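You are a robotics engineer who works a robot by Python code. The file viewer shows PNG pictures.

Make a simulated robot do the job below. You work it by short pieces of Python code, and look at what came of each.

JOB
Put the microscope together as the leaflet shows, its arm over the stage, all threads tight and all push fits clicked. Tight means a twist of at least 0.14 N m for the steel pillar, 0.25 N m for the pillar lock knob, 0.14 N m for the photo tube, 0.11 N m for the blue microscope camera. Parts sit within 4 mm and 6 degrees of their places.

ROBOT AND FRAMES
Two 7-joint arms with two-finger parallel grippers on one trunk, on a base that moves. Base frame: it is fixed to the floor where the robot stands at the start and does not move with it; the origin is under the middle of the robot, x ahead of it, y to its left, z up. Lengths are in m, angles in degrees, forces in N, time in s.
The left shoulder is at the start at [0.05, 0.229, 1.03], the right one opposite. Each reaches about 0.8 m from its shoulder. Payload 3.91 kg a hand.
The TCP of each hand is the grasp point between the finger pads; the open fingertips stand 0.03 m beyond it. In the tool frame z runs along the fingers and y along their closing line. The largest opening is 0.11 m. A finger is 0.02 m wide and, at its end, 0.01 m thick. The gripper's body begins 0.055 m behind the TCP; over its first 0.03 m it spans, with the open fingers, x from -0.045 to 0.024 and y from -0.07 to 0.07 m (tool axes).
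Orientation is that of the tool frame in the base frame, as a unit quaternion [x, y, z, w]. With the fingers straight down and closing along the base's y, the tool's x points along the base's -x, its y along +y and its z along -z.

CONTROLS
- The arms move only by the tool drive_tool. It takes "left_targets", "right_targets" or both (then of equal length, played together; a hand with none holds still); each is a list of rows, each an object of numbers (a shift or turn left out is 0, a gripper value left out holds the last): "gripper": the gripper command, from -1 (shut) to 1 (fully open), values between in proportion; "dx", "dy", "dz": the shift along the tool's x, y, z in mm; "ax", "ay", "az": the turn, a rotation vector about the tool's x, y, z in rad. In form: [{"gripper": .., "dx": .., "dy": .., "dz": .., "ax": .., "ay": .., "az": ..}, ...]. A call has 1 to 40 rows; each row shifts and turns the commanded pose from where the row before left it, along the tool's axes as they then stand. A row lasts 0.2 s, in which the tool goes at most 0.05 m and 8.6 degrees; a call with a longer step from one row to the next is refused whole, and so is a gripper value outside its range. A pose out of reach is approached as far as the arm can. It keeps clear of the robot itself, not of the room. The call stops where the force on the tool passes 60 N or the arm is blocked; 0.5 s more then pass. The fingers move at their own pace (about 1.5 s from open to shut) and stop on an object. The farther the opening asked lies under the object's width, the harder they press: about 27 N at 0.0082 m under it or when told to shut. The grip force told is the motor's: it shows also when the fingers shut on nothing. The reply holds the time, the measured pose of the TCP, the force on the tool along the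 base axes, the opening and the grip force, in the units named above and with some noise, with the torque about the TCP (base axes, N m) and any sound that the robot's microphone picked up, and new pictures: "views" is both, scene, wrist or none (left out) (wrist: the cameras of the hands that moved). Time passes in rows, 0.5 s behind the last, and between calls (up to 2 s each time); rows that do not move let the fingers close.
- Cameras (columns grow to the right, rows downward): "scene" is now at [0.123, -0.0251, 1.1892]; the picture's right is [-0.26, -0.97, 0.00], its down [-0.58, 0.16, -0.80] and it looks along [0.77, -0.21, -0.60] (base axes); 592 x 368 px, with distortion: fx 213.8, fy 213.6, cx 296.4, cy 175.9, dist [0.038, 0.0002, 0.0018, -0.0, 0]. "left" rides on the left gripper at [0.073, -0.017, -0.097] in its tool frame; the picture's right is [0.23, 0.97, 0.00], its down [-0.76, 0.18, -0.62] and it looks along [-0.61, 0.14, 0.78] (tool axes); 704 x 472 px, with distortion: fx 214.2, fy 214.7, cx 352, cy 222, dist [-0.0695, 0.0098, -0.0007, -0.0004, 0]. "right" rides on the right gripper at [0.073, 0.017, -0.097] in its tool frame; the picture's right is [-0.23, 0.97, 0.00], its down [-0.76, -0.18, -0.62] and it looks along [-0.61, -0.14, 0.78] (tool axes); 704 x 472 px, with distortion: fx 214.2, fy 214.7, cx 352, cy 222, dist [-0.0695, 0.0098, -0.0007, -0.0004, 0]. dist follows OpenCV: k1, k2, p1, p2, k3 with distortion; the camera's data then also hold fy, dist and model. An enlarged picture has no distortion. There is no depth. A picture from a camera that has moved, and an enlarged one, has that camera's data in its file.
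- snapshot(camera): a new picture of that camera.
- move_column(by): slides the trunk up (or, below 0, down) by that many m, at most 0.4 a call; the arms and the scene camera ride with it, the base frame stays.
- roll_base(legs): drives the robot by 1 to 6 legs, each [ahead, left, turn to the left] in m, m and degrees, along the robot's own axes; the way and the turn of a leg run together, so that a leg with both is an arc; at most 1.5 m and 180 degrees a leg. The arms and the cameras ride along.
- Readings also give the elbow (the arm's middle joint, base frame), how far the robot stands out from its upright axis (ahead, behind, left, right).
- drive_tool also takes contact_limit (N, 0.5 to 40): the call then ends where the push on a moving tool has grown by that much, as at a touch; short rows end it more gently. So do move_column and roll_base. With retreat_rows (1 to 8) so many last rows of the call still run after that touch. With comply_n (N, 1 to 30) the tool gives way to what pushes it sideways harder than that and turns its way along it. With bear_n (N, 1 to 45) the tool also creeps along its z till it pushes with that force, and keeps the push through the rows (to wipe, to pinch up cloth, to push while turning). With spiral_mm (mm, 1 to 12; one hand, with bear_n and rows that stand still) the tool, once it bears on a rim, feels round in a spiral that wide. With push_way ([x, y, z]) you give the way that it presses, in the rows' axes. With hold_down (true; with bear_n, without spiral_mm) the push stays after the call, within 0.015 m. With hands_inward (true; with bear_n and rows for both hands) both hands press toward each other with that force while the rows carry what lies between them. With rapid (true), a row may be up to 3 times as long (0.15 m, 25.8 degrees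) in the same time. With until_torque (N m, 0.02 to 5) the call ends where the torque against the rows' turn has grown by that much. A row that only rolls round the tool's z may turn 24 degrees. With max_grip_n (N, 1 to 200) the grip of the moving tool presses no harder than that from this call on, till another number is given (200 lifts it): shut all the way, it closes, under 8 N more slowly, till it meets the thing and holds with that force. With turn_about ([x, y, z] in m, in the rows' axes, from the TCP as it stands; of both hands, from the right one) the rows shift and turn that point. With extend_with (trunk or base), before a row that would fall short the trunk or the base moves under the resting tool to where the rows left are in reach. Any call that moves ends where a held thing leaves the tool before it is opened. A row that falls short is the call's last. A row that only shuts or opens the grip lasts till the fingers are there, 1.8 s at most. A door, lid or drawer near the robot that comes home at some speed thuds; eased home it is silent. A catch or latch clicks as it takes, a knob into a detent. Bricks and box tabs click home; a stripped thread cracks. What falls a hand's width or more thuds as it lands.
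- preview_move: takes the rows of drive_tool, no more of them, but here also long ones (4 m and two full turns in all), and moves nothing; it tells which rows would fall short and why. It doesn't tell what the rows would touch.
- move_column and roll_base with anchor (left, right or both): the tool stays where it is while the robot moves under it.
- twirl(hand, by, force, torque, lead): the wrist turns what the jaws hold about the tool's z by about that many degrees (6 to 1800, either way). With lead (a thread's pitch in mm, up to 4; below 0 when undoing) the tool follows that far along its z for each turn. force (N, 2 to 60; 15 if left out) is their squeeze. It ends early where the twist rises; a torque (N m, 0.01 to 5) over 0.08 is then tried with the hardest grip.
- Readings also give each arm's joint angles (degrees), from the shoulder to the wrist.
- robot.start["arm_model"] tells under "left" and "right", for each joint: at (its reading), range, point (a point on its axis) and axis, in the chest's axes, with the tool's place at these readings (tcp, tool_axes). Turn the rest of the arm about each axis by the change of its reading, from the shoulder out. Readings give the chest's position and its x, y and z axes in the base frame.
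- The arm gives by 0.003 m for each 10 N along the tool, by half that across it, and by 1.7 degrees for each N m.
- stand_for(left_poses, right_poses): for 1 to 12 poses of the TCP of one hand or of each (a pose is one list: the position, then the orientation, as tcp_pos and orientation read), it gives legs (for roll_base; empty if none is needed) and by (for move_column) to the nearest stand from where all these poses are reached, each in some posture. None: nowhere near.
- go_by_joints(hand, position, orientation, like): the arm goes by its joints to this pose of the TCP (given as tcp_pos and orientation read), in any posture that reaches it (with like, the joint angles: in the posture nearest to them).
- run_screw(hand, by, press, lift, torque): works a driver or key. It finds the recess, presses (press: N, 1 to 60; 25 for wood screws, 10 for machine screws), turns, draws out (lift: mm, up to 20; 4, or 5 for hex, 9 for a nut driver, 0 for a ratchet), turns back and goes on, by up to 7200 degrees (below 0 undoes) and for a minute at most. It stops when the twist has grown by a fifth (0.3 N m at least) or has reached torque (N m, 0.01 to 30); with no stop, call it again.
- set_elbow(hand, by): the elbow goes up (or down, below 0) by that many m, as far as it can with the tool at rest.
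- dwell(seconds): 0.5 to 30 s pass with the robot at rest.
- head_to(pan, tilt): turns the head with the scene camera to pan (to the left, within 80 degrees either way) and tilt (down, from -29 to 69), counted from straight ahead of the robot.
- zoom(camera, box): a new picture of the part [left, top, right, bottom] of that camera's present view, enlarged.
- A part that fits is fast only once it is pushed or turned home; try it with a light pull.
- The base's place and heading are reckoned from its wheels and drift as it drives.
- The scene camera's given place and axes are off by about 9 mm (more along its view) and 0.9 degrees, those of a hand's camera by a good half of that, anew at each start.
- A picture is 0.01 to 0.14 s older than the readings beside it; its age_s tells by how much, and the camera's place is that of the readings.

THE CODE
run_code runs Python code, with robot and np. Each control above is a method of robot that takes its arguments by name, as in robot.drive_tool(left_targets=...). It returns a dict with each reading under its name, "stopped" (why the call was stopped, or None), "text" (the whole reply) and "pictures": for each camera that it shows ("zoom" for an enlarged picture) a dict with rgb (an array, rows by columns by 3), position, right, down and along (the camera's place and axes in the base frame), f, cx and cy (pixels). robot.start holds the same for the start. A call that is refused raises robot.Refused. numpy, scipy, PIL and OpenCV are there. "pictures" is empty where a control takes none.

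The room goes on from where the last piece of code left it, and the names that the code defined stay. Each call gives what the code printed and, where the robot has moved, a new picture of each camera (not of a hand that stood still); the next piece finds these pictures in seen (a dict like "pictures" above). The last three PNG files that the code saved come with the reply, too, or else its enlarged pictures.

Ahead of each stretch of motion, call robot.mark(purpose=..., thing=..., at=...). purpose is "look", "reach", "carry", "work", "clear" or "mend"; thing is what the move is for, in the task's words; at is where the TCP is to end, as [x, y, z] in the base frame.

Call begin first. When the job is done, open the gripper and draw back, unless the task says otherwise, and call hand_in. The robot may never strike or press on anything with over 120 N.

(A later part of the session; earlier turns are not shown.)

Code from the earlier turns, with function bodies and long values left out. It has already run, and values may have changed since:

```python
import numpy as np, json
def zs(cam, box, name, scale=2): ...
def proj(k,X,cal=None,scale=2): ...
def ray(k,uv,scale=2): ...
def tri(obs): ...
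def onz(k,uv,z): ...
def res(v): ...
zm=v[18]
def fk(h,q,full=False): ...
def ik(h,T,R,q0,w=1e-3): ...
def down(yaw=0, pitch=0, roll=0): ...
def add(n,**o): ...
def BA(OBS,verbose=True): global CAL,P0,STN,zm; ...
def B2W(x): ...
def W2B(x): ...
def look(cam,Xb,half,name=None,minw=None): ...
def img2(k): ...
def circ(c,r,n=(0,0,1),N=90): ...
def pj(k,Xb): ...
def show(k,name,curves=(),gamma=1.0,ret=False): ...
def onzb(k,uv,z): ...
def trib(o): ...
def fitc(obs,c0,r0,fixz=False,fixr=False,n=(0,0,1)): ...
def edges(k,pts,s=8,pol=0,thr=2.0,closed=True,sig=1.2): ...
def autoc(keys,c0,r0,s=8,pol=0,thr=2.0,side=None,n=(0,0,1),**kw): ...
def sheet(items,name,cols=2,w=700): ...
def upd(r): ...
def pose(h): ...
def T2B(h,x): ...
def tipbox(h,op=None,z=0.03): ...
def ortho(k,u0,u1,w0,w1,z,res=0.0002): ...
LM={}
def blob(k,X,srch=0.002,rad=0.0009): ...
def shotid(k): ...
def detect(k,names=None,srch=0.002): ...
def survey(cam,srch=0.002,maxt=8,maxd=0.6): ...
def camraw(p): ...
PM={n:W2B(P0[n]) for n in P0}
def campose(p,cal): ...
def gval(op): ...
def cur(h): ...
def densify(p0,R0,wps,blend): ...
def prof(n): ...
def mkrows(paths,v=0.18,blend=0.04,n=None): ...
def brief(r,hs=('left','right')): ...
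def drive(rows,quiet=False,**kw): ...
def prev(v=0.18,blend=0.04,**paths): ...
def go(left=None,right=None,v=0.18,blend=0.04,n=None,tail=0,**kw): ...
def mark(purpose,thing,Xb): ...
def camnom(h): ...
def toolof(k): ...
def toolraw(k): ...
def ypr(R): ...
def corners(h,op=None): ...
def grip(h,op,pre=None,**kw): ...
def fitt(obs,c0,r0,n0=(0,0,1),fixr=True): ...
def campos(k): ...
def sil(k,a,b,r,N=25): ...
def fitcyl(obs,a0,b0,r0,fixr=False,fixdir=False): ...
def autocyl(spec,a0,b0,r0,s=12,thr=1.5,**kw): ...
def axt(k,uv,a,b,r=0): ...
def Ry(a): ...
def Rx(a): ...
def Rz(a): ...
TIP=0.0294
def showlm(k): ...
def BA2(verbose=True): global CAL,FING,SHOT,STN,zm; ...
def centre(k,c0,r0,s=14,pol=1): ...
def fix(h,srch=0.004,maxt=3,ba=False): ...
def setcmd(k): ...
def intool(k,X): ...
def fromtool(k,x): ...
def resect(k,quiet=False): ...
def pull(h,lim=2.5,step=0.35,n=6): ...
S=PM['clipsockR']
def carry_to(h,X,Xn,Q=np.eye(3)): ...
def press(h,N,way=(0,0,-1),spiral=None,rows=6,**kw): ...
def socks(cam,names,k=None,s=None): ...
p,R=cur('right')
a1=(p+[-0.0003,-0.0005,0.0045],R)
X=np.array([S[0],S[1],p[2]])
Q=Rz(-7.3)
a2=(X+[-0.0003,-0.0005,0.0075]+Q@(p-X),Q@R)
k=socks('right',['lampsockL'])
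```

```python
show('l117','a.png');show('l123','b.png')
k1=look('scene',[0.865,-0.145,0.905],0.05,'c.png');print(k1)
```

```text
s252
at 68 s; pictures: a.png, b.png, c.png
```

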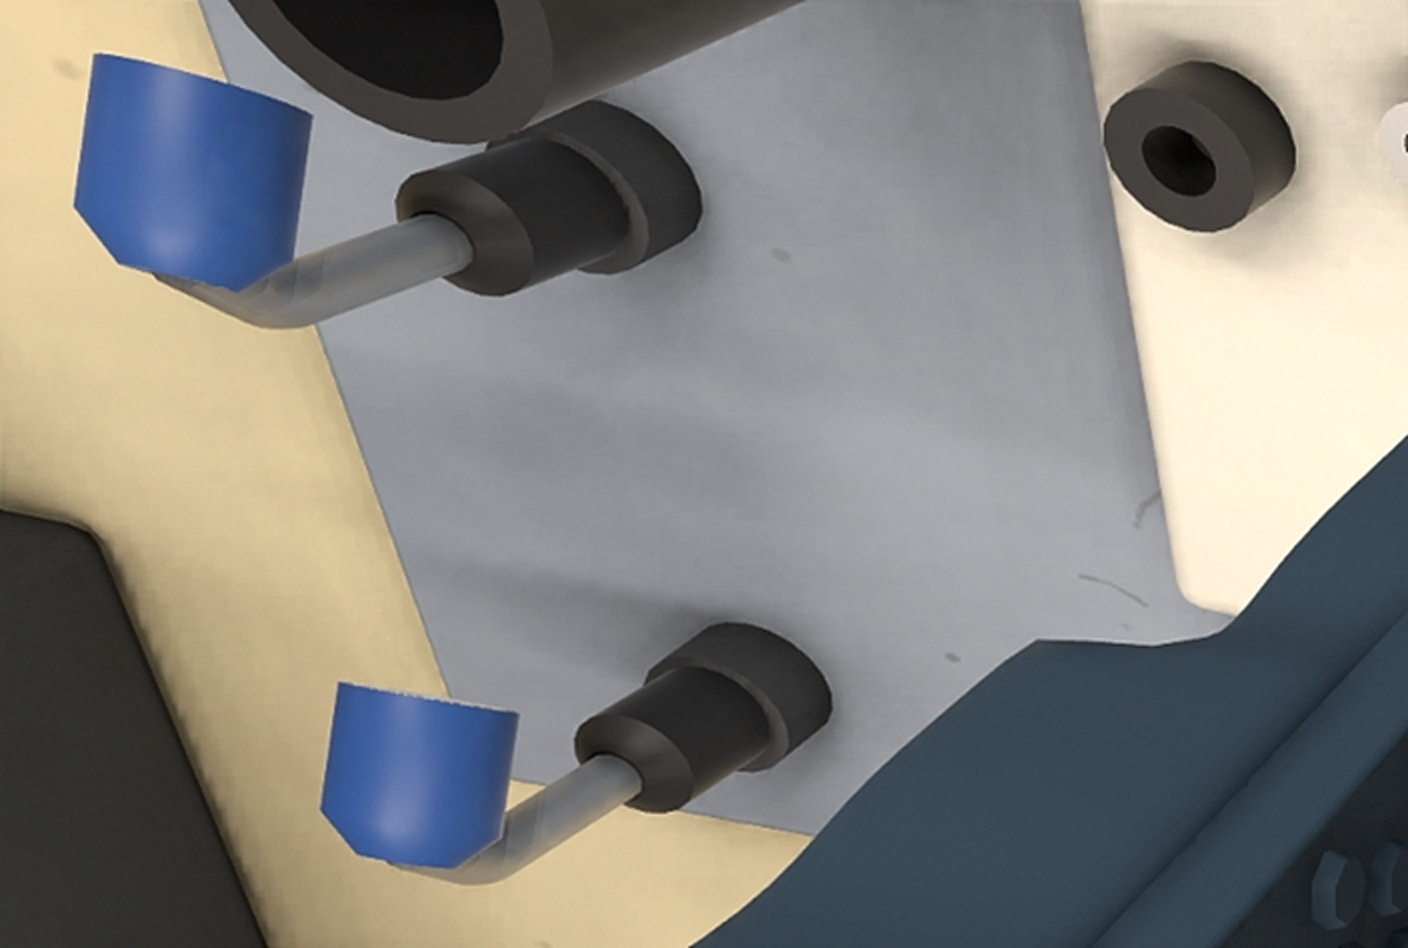

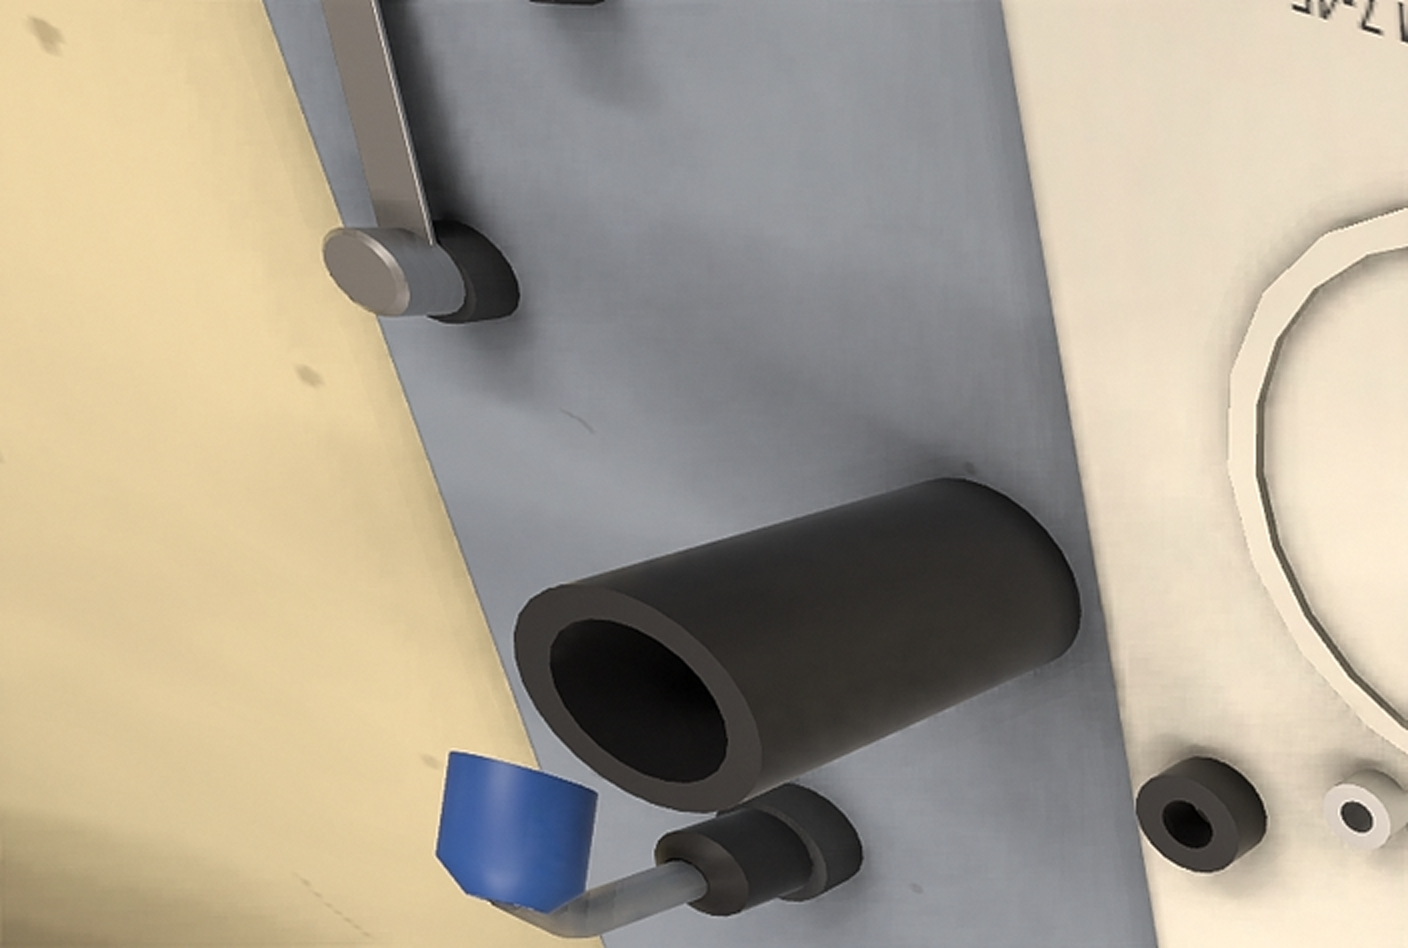

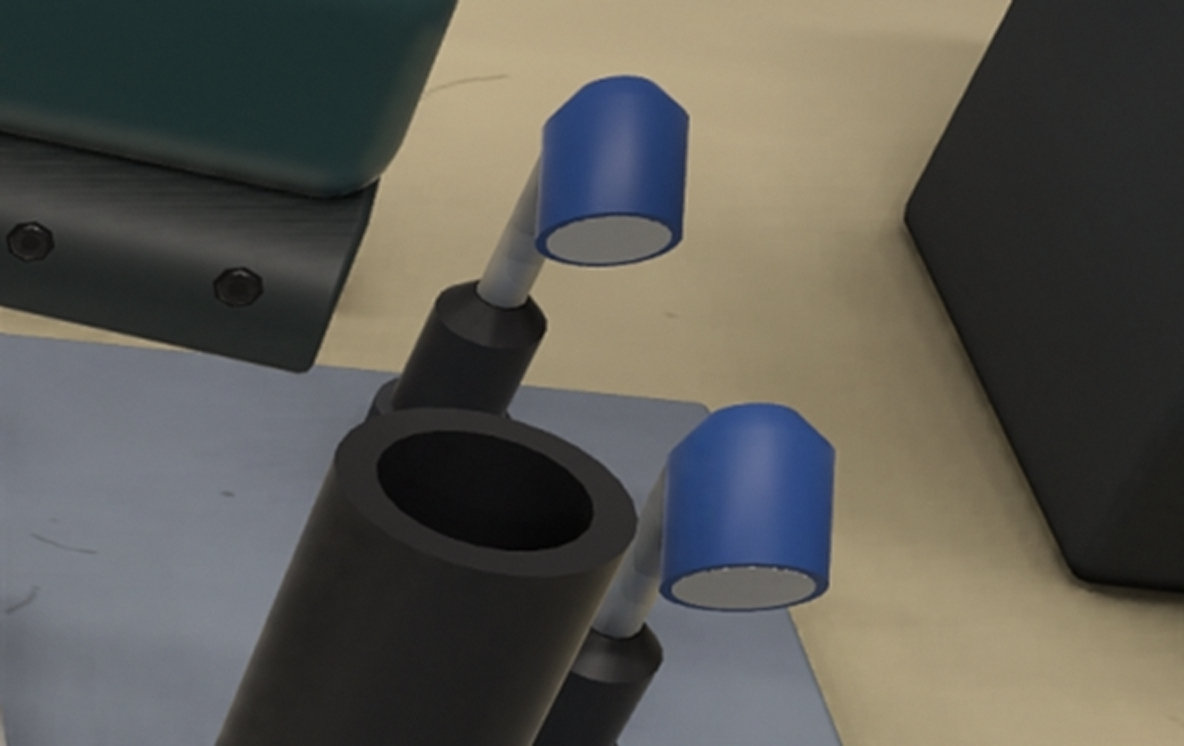

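```python
a,b,r_,e=fitcyl({'l117':[(620,712),(650,683),(700,793),(760,757)],'s191':[(425,330),(400,390),(535,355),(510,405)]},[0.91,-0.143,0.875],[0.91,-0.143,0.895],0.007,fixdir=True);print('barrel2',a,r_,e)
a2=a
a,b,r_,e=fitcyl({'l117':[(540,783),(585,762),(540,855),(620,808)],'s191':[(485,268),(515,205),(535,285)]},[0.91,-0.143,0.90],[0.91,-0.143,0.93],0.0035,fixdir=True);print('stem2',a,r_,e)
a,b,r_,e=fitcyl({'l117':[(450,162),(520,139),(540,282),(610,252)],'s191':[(650,690),(625,740)],'s10':[(875,262),(868,278)]},[0.83,-0.142,0.875],[0.83,-0.142,0.895],0.0075,fixdir=True,fixr=True);print('barrel1',a,r_,e)
a,b,r_,e=fitcyl({'l117':[(330,246),(400,222),(340,315),(440,278)],'s191':[(606,603),(640,525),(648,610)]},[0.83,-0.142,0.90],[0.83,-0.142,0.93],0.0035,fixdir=True);print('stem1',a,r_,e)
for nm,o in [('lens2',{'l117':(428,698),'s191':(606,244)}),('lens1',{'l117':(203,86),'s191':(741,592)}),('sh2',{'l117':(411,824),'s191':(614,127)}),('sh1',{'l117':(184,234),'s191':(749,461)}),('back2',{'l117':(408,858),'s191':(620,95)}),('back1',{'l117':(177,277),'s191':(752,423)}),('cone2',{'l117':(613,775),'s191':(502,295)}),('cone1',{'l117':(441,243),'s191':(614,627)})]:
    print(nm,trib(o))
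a,b,r_,e=fitcyl({'l117':[(93,70),(77,190),(311,130),(296,250)],'s191':[(665,480),(660,580),(831,475),(826,580)]},[0.806,-0.142,0.928],[0.818,-0.142,0.94],0.009);print('head1',a,b,r_,e)
```

```text
barrel2 [ 0.9085 -0.143   0.875 ] 0.007724154980724732 0.23586123651875118
stem2 [ 0.9045 -0.1418  0.9   ] 0.003534731110178066 0.4979283808973071
barrel1 [ 0.8287 -0.1442  0.875 ] 0.007500017036728576 0.5047168437453935
stem1 [ 0.8253 -0.1425  0.9   ] 0.0029196825763136273 0.3969604864831589
lens2 (array([ 0.8785, -0.1421,  0.9223]), array([0.0001, 0.0001]))
lens1 (array([ 0.7985, -0.142 ,  0.9222]), array([0.0001, 0.0001]))
sh2 (array([ 0.8921, -0.1417,  0.9325]), array([0.0001, 0.0001]))
sh1 (array([ 0.8124, -0.142 ,  0.9318]), array([0., 0.]))
back2 (array([ 0.8961, -0.1421,  0.935 ]), array([0.0005, 0.0005]))
back1 (array([ 0.8165, -0.1421,  0.9347]), array([0., 0.]))
cone2 (array([ 0.9052, -0.1419,  0.8971]), array([0.0002, 0.0002]))
cone1 (array([ 0.8265, -0.1428,  0.8954]), array([0., 0.]))
head1 [ 0.8068 -0.1422  0.9272] [ 0.8211 -0.1422  0.9369] 0.008850277083313313 0.05632320945364762
at 68 s; pictures: none, as the robot has not moved
```

```python
mark('clear','stage clip',S+[0,0,0.07])
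r=drive({'right':[dict(gripper=gval(0.018))]},quiet=True)
p,R=cur('right');L1=np.array([0.8258,-0.1422,0.0])
tg=np.array([L1[0]+0.003,L1[1],0.8775+TIP])
mark('reach','lamp',tg)
r=go(right=[([p[0],p[1],0.965],R,None),([0.83,-0.07,1.005],down(-0.3),0.028),([tg[0],tg[1],1.0],None),([tg[0],tg[1],0.95],None)],v=0.16,blend=0.03)
k=fix('right',maxt=3)
kc=look('right',[0.815,-0.142,0.91],0.035,'a.png');ks=look('scene',[0.815,-0.142,0.91],0.035,'b.png');print(kc,ks)
ks2=look('scene',[0.77,0.008,0.89],0.05,'c.png')
```

```text
t=70.8 stopped=None
 right p=[ 0.8284 -0.1437  0.9524] ypr=[-0.37  0.08  0.24] F=[-0.9  1.2 -0.2] T=[ 0.02 -0.03 -0.01] op=0.0278 g=0.0 q=[115, 34, -108, 83, -69, 89, -134]
 right joints allow a turn about the tool's z of: [320.0, -40.0]
  err right [-0.4 -1.5  2.4] [ 0.24 -0.09 -0.07] rows 11
right ['r253', 'r254'] ['m15']
 resect 1 res [0.1]
 tool [ 0.8278 -0.1424  0.953 ] -raw [0.9 0.2 0.4] -tcp [-0.6  1.3  0.6] ypr [-0.31  0.    0.13]
r255 s256
at 71 s; pictures: scene, right, a.png, b.png, c.png
```

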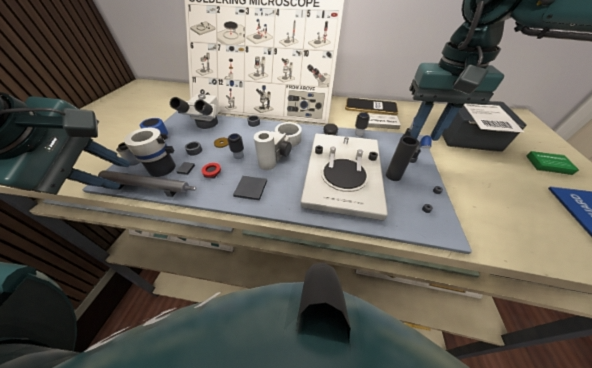

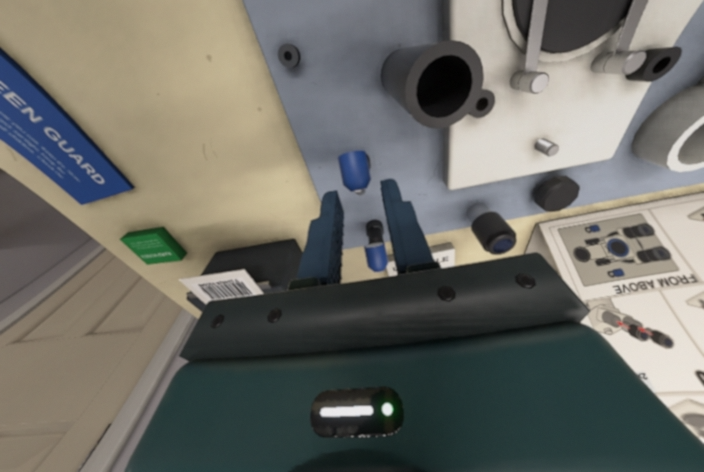

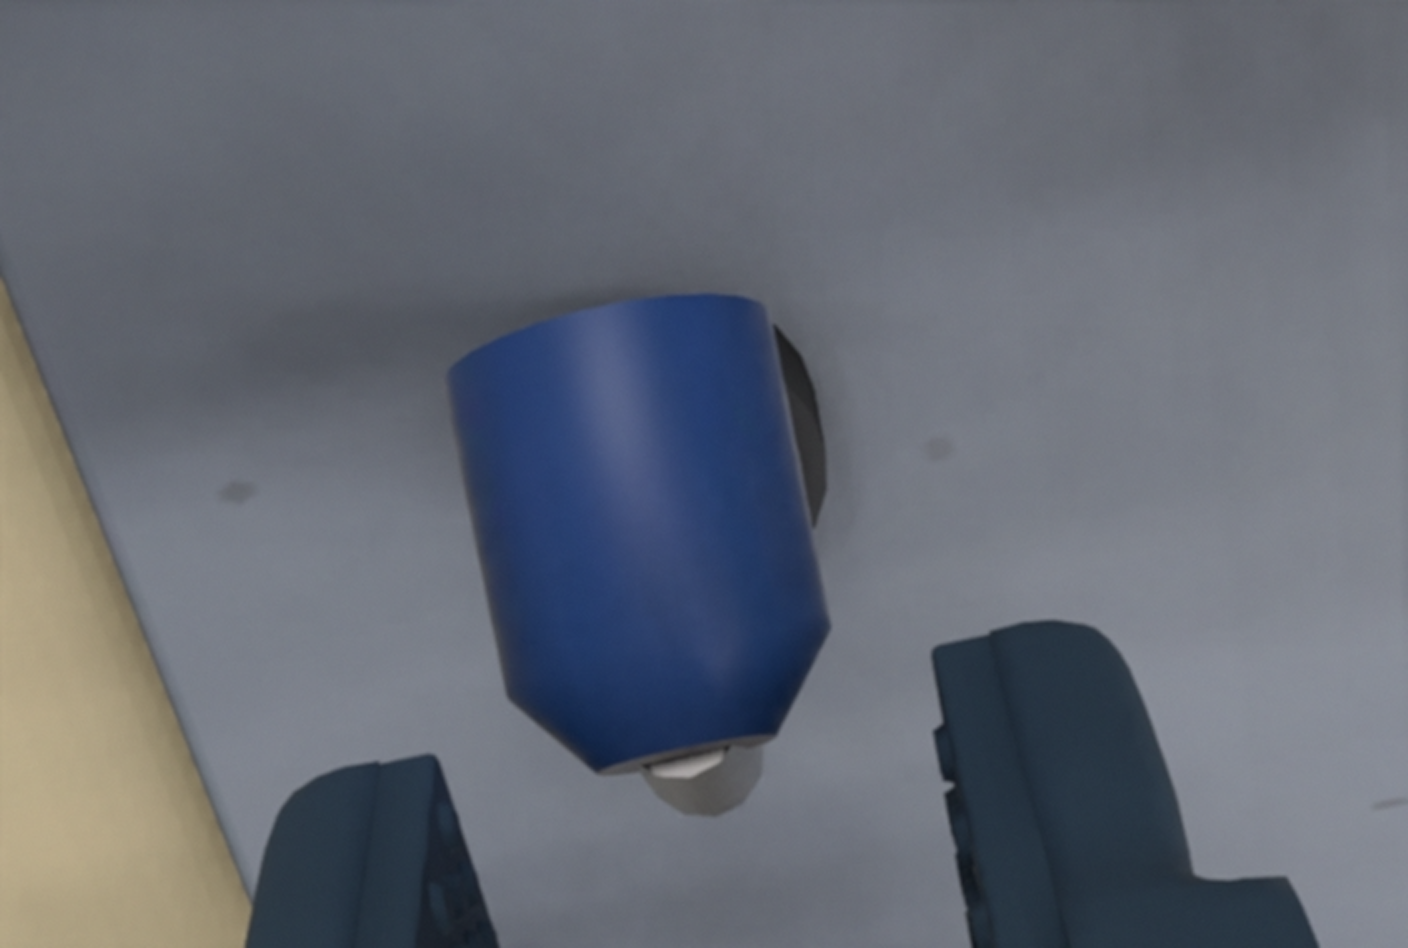

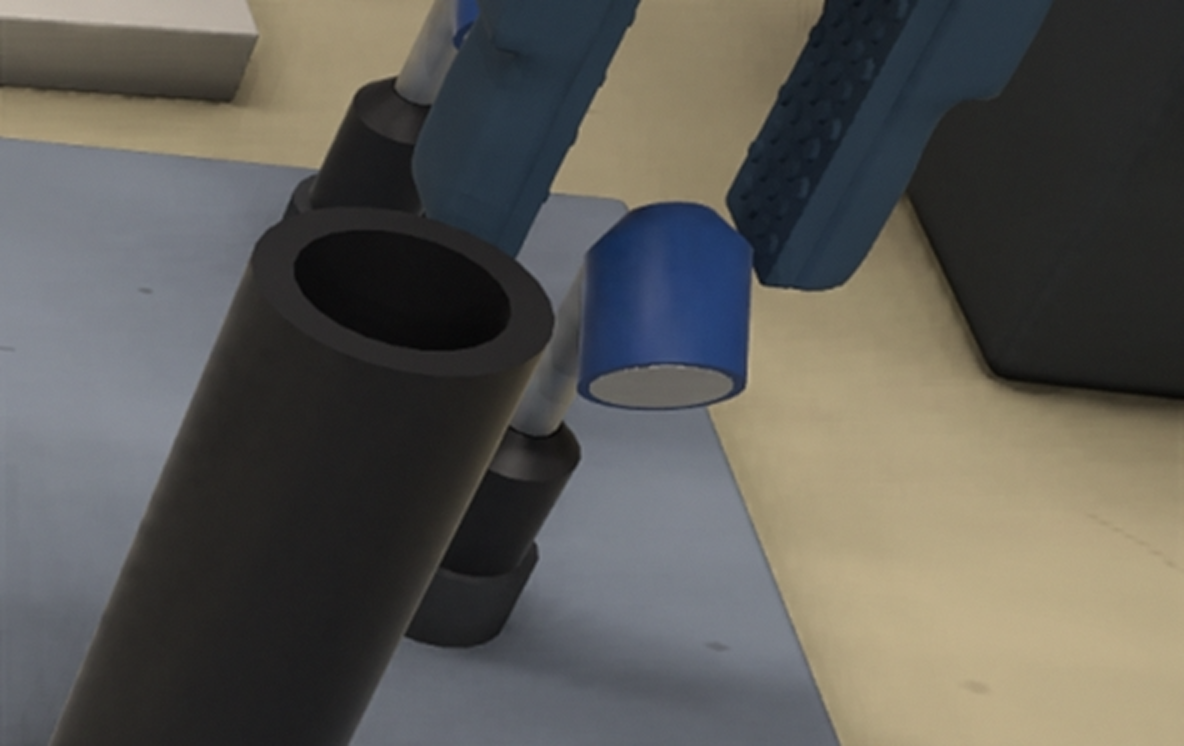

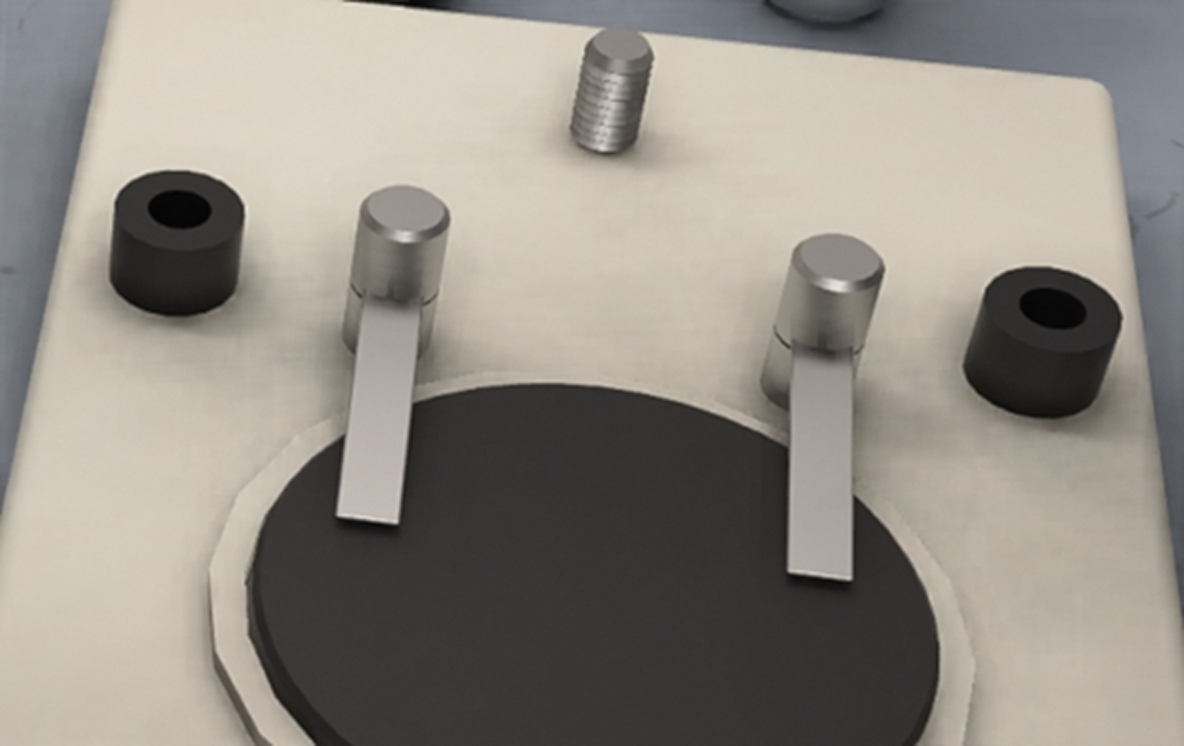

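```python
k2=look('right',[0.90,-0.142,0.90],0.035,'a.png');k3=look('right',[0.8386,0.008,0.892],0.02,'b.png');k4=look('right',[0.768,-0.096,0.953],0.02,'c.png');k5=look('right',[0.905,0.01,0.89],0.06);print(k2,k3,k4,k5,ks2)
```

```text
r258 r259 r260 r261 s257
at 71 s; pictures: a.png, b.png, c.png
```

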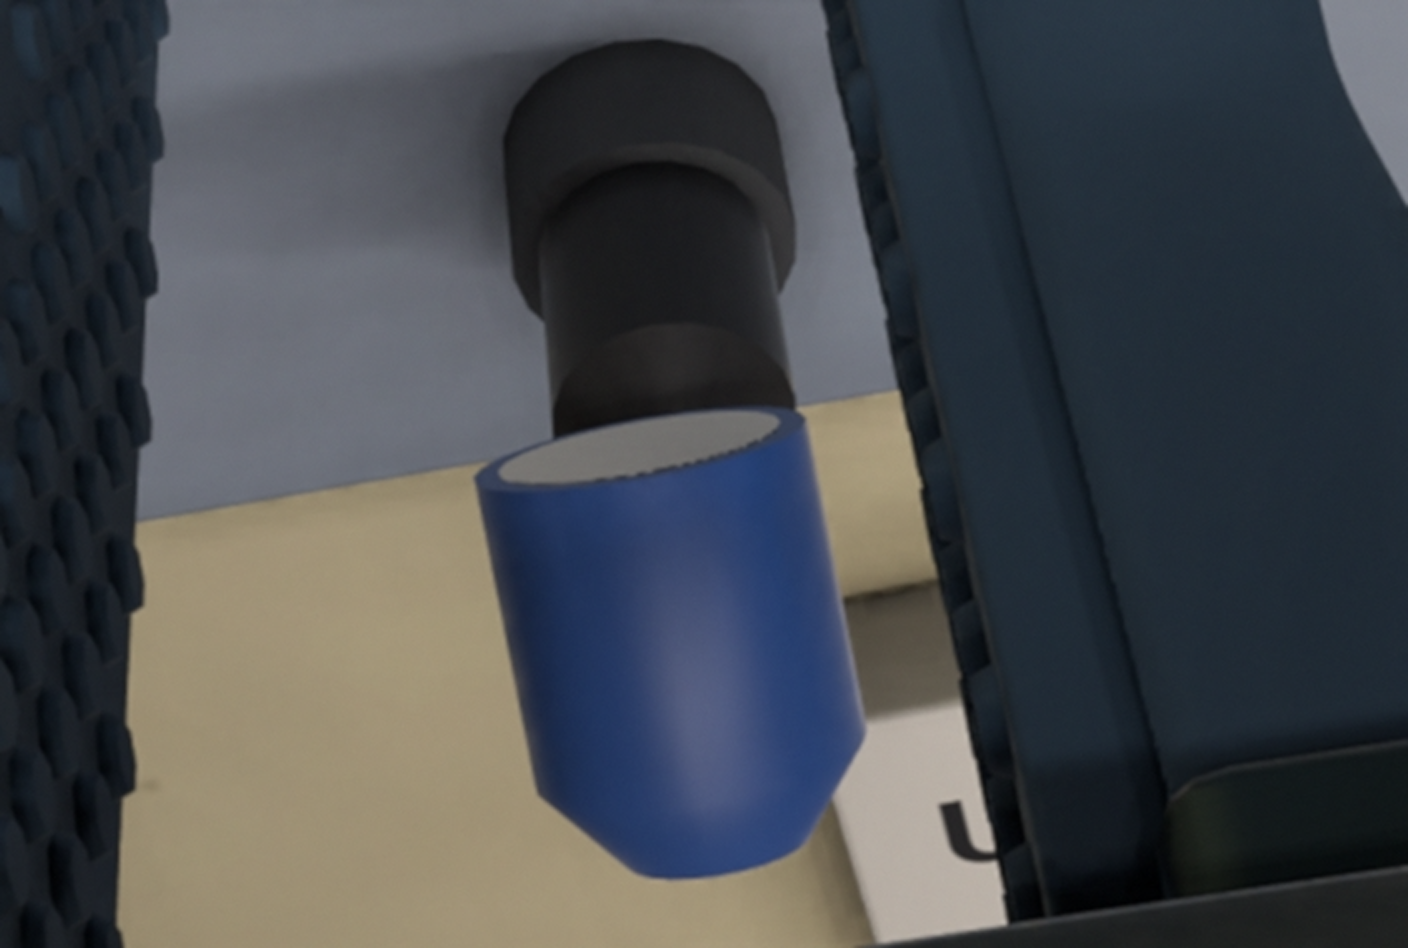

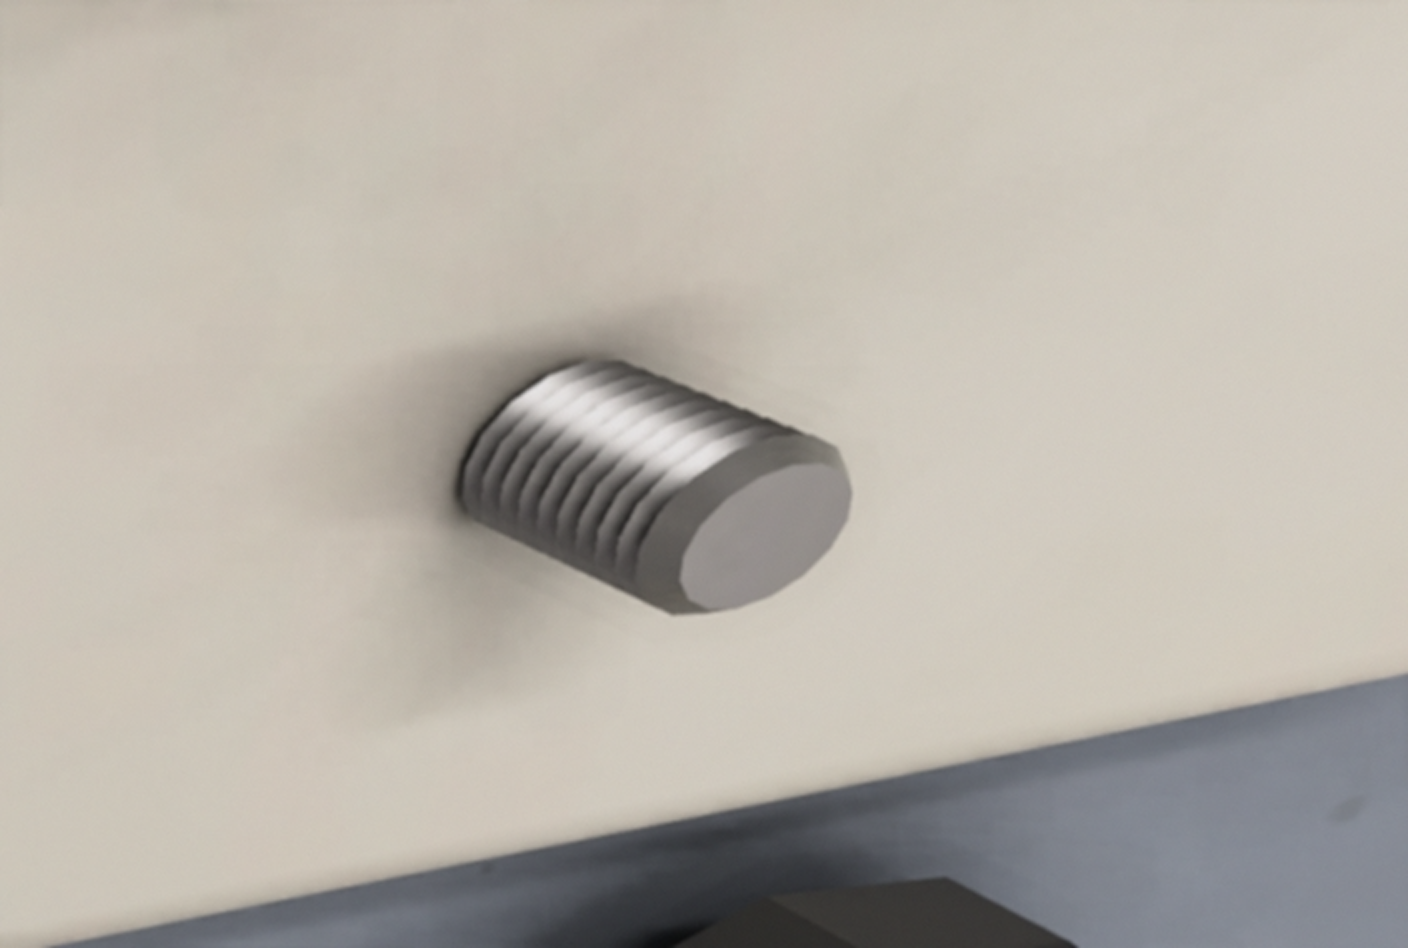

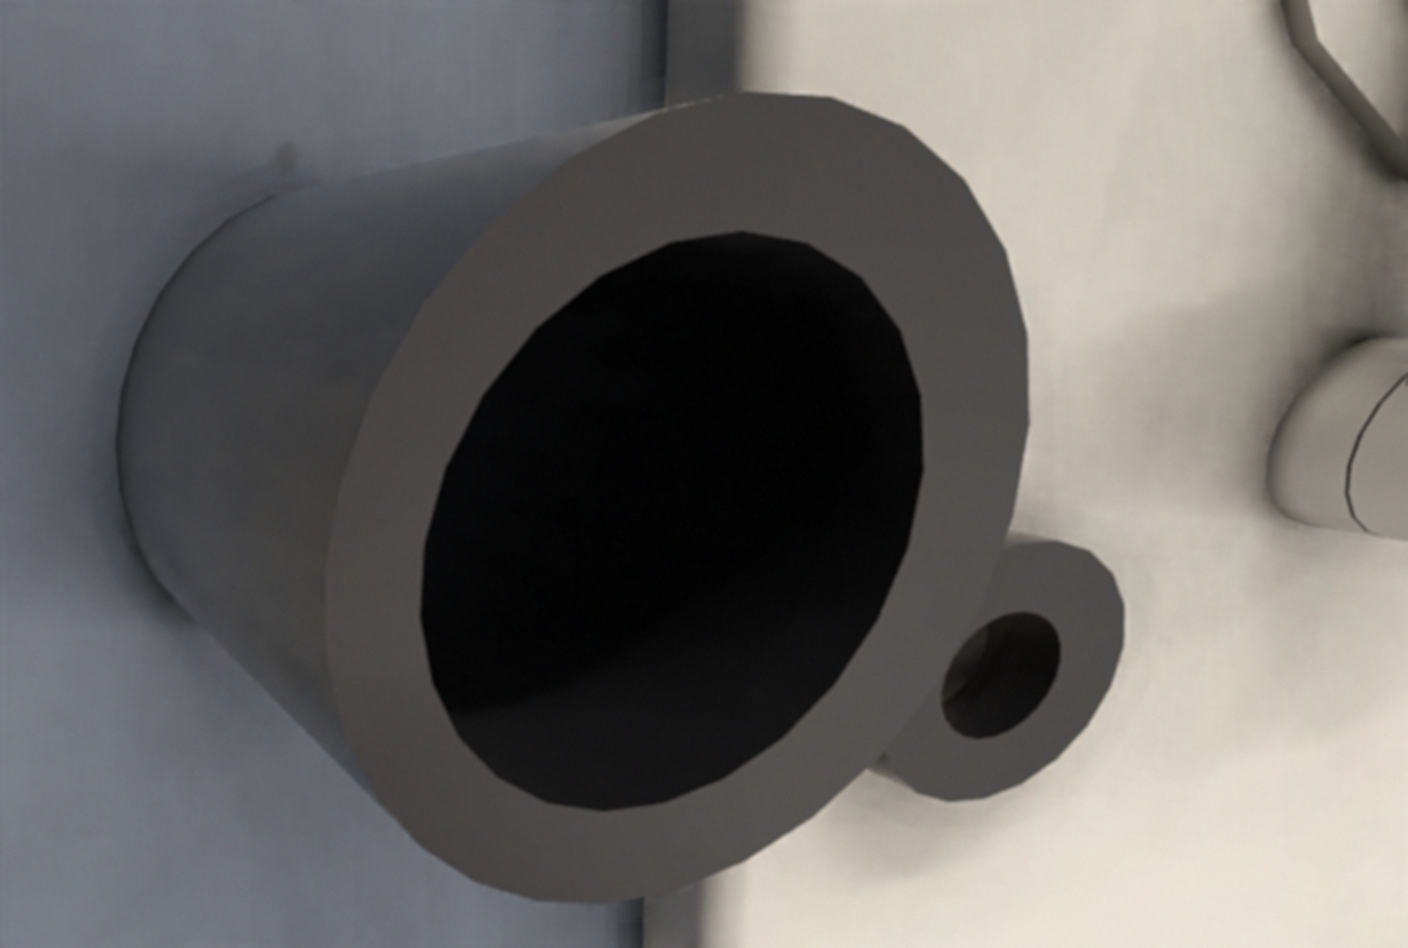

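```python
add('studtop',r259=(766,535),s257=(618,47))
socks('right',['lampsockR'],k='r260');socks('scene',['lampsockR','lampsockL'],k='s257')
add('clipLtop',s257=(405,207));add('clipRtop',s257=(838,260))
LM['m40']=onzb('r255',(237,492),zm);LM['m41']=onzb('r259',(1350,809),zm)
for k_ in('r255','s256','r259','l117','r261'): print(detect(k_,['m40','m41','m15','m1']))
BA2();setcmd('r255')
print(PM['studtop'])
hb=fitc({'r258':[(505,135),(560,68),(655,39),(740,72),(772,115)],'l117':[(740,622),(800,648),(832,700),(700,630)]},np.array([0.908,-0.142,zm]),0.0095,fixz=True);print('holder2 foot',hb)
print('holder2 top',fitc({'r258':[(530,215),(580,167),(660,143),(740,163),(785,205)],'l117':[(700,658),(760,683),(787,735)]},hb[0]+[0,0,0.012],hb[1],fixr=True))
print('barrel2 foot',fitc({'r258':[(545,222),(590,180),(660,161),(725,177),(765,215)],'l117':[(700,670),(748,690),(770,735)]},hb[0]+[0,0,0.012],0.0075))
print('barrel2 top',fitc({'r258':[(558,395),(600,347),(685,323),(750,345),(790,390)],'l117':[(620,714),(660,732),(684,780),(670,810),(577,745)],'s191':[(434,312),(480,352),(544,330),(520,350)]},hb[0]+[0,0,0.03],0.0075))
print('lens2',trib({'r258':(640,447),'l117':(428,698),'s191':(606,244)}))
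hb1=fitc({'s256':[(440,644),(480,641),(500,632),(410,637)],'l117':[(610,100),(680,145),(702,205)],'r255':[(800,362),(778,328)]},np.array([0.828,-0.142,zm]),0.0095,fixz=True);print('holder1 foot',hb1)
print('barrel1 top',fitc({'s256':[(580,455),(540,482),(495,473),(565,473)],'l117':[(440,170),(495,195),(527,255),(505,294),(398,200)]},hb1[0]+[0,0,0.03],0.0075))
print('barrel1 foot',fitc({'s256':[(450,571),(485,576),(515,567)],'l117':[(550,138),(600,165),(630,215)]},hb1[0]+[0,0,0.012],0.0075,fixr=True))
print(autoc(['r260','l123','s191'],PM['sleevetop'],0.0117,s=25,pol=1)[:3])
```

```text
lampsockR r260 [-0.3 -0.6]
  lampsockR s257 [-0.8 -1.5]
  lampsockL s257 [-1.4 -0.5]
['m40']
['m40', 'm1']
[]
[]
['m41']
scene [  7.8084   0.8677 -13.8102  12.236    2.1483   0.6136] +- [0.8 0.8 0.7 1.4 1.3 1. ]
left [ 4.4792  0.9853  3.3808 -1.2957 -3.6956  5.4785] +- [0.2 0.2 0.3 1.1 1.  0.8]
right [-5.9175 -1.9473 -3.6397  1.7764 -3.324   5.3225] +- [0.2 0.2 0.4 1.2 0.9 0.7]
zm 0.862 0.0005 finger [0.0096 0.0008 0.0276] cost 58.8 295 shot rms [0.5986 0.6573 0.4122 0.1853 0.2713 0.3275]
outliers []
 tool [ 0.8277 -0.1426  0.9527] -raw [0.8 0.  0.2] -tcp [-0.7  1.2  0.3] ypr [-0.32  0.    0.12]
[0.8384 0.0082 0.8975]
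holder2 foot (array([ 0.9078, -0.1423,  0.862 ]), np.float64(0.009852861786409473), np.float64(0.1591777031130064))
holder2 top (array([ 0.9078, -0.1421,  0.8737]), np.float64(0.00985284295160676), np.float64(0.2898191097613499))
barrel2 foot (array([ 0.907 , -0.1421,  0.8744]), np.float64(0.008072256312549929), np.float64(0.19506606074095353))
barrel2 top (array([ 0.9054, -0.1422,  0.8919]), np.float64(0.007736750497095689), np.float64(0.36732229776770564))
lens2 (array([ 0.878 , -0.1421,  0.9223]), array([0.0002, 0.0002, 0.    ]))
holder1 foot (array([ 0.828, -0.142,  0.862]), np.float64(0.00990758860724129), np.float64(0.3526688097511069))
barrel1 top (array([ 0.8261, -0.1423,  0.8913]), np.float64(0.007895850381964215), np.float64(0.3558524410399266))
barrel1 foot (array([ 0.8266, -0.1415,  0.8738]), np.float64(0.007500016938896961), np.float64(0.15067945683553574))
(array([ 0.7681, -0.0958,  0.952 ]), np.float64(0.011379982325455678), np.float64(0.03538295493034342))
at 71 s; pictures: none, as the robot has not moved
```

```python
a,b,r_,e=autocyl({'l117':(0.25,.9),'r258':(0.35,.95),'s191':(0.45,.9)},[0.907,-0.1421,0.8744],[0.9054,-0.1422,0.8919],0.0079,s=6);print(a,b,r_,e,np.degrees(np.arctan2(b[0]-a[0],b[2]-a[2])))
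a,b,r_,e=autocyl({'l117':(0.1,.6),'s191':(0.1,.6)},[0.905,-0.1421,0.897],[0.9025,-0.1422,0.925],0.0034,s=8);print(a,b,r_,e,np.degrees(np.arctan2(b[0]-a[0],b[2]-a[2])))
a1,b1,r_,e=autocyl({'l117':(0.1,.6),'s256':(0.1,.6)},[0.825,-0.1421,0.897],[0.8225,-0.1422,0.925],0.0034,s=8);print(a1,b1,r_,e,np.degrees(np.arctan2(b1[0]-a1[0],b1[2]-a1[2])))
show('l117','a.png',sil('l117',a,b,r_)+sil('l117',a1,b1,r_))
```

```text
[ 0.9072 -0.1422  0.8744] [ 0.9058 -0.1422  0.8919] 0.0078645389148489 0.028354242546102526 -4.26810419360177
[ 0.9053 -0.1421  0.897 ] [ 0.9032 -0.1423  0.9251] 0.003413159506669478 0.02163150883636826 -4.294653617911641
[ 0.8265 -0.144   0.8971] [ 0.823  -0.1417  0.925 ] 0.003476012993347025 0.02438282899631418 -7.137236103571992
at 71 s; pictures: a.png
```

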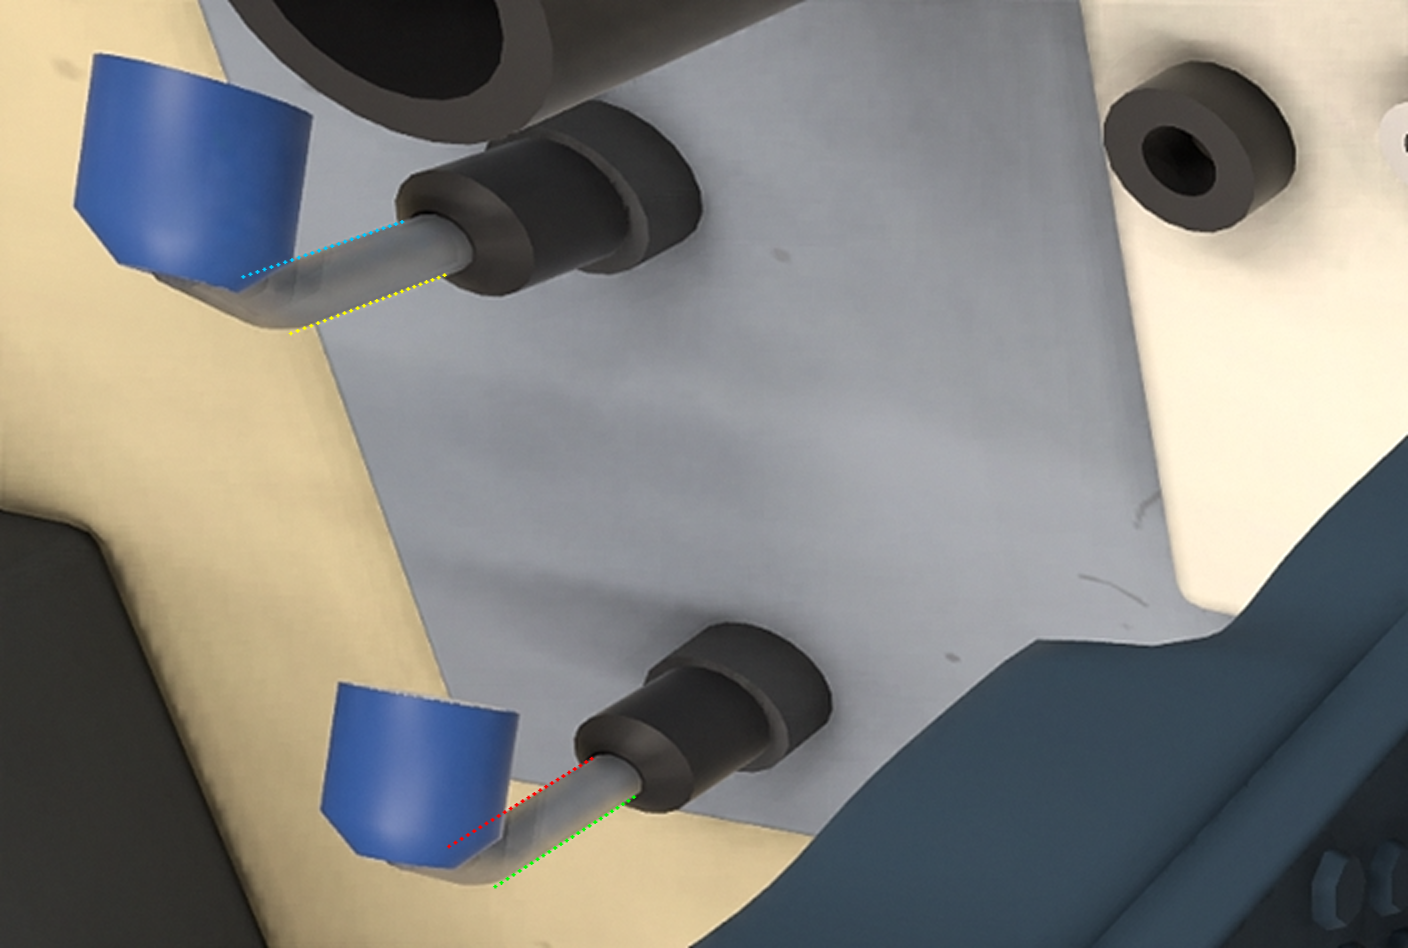

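```python
tg=np.array([0.8287,-0.1421,0.8778+TIP])
r=go(right=[(tg,down(-0.3))],v=0.08)
k=fix('right',maxt=2)
kc=look('right',[0.815,-0.142,0.91],0.035);ks=look('scene',[0.815,-0.142,0.90],0.035)
show(kc,'a.png',[corners('right')]);show(ks,'b.png',[corners('right')],gamma=.7)
```

```text
t=72.1 stopped=None
 right p=[ 0.83   -0.1417  0.9056] ypr=[-0.37  0.05 -0.34] F=[0.3 1.  0.2] T=[-0.03 -0.02  0.01] op=0.0278 g=0.1 q=[112, 34, -112, 85, -71, 84, -133]
 right joints allow a turn about the tool's z of: [310.0, -40.0]
  err right [ 1.3  0.4 -1.6] [-0.34 -0.04 -0.07] rows 4
right ['r262', 'r263'] ['m40']
 resect 1 res [0.2]
 tool [ 0.8289 -0.1414  0.9059] -raw [ 1.5 -0.1  0.9] -tcp [-1.1  0.2  0.3] ypr [-0.23  0.03 -0.31]
at 72 s; pictures: scene, right, a.png, b.png
```

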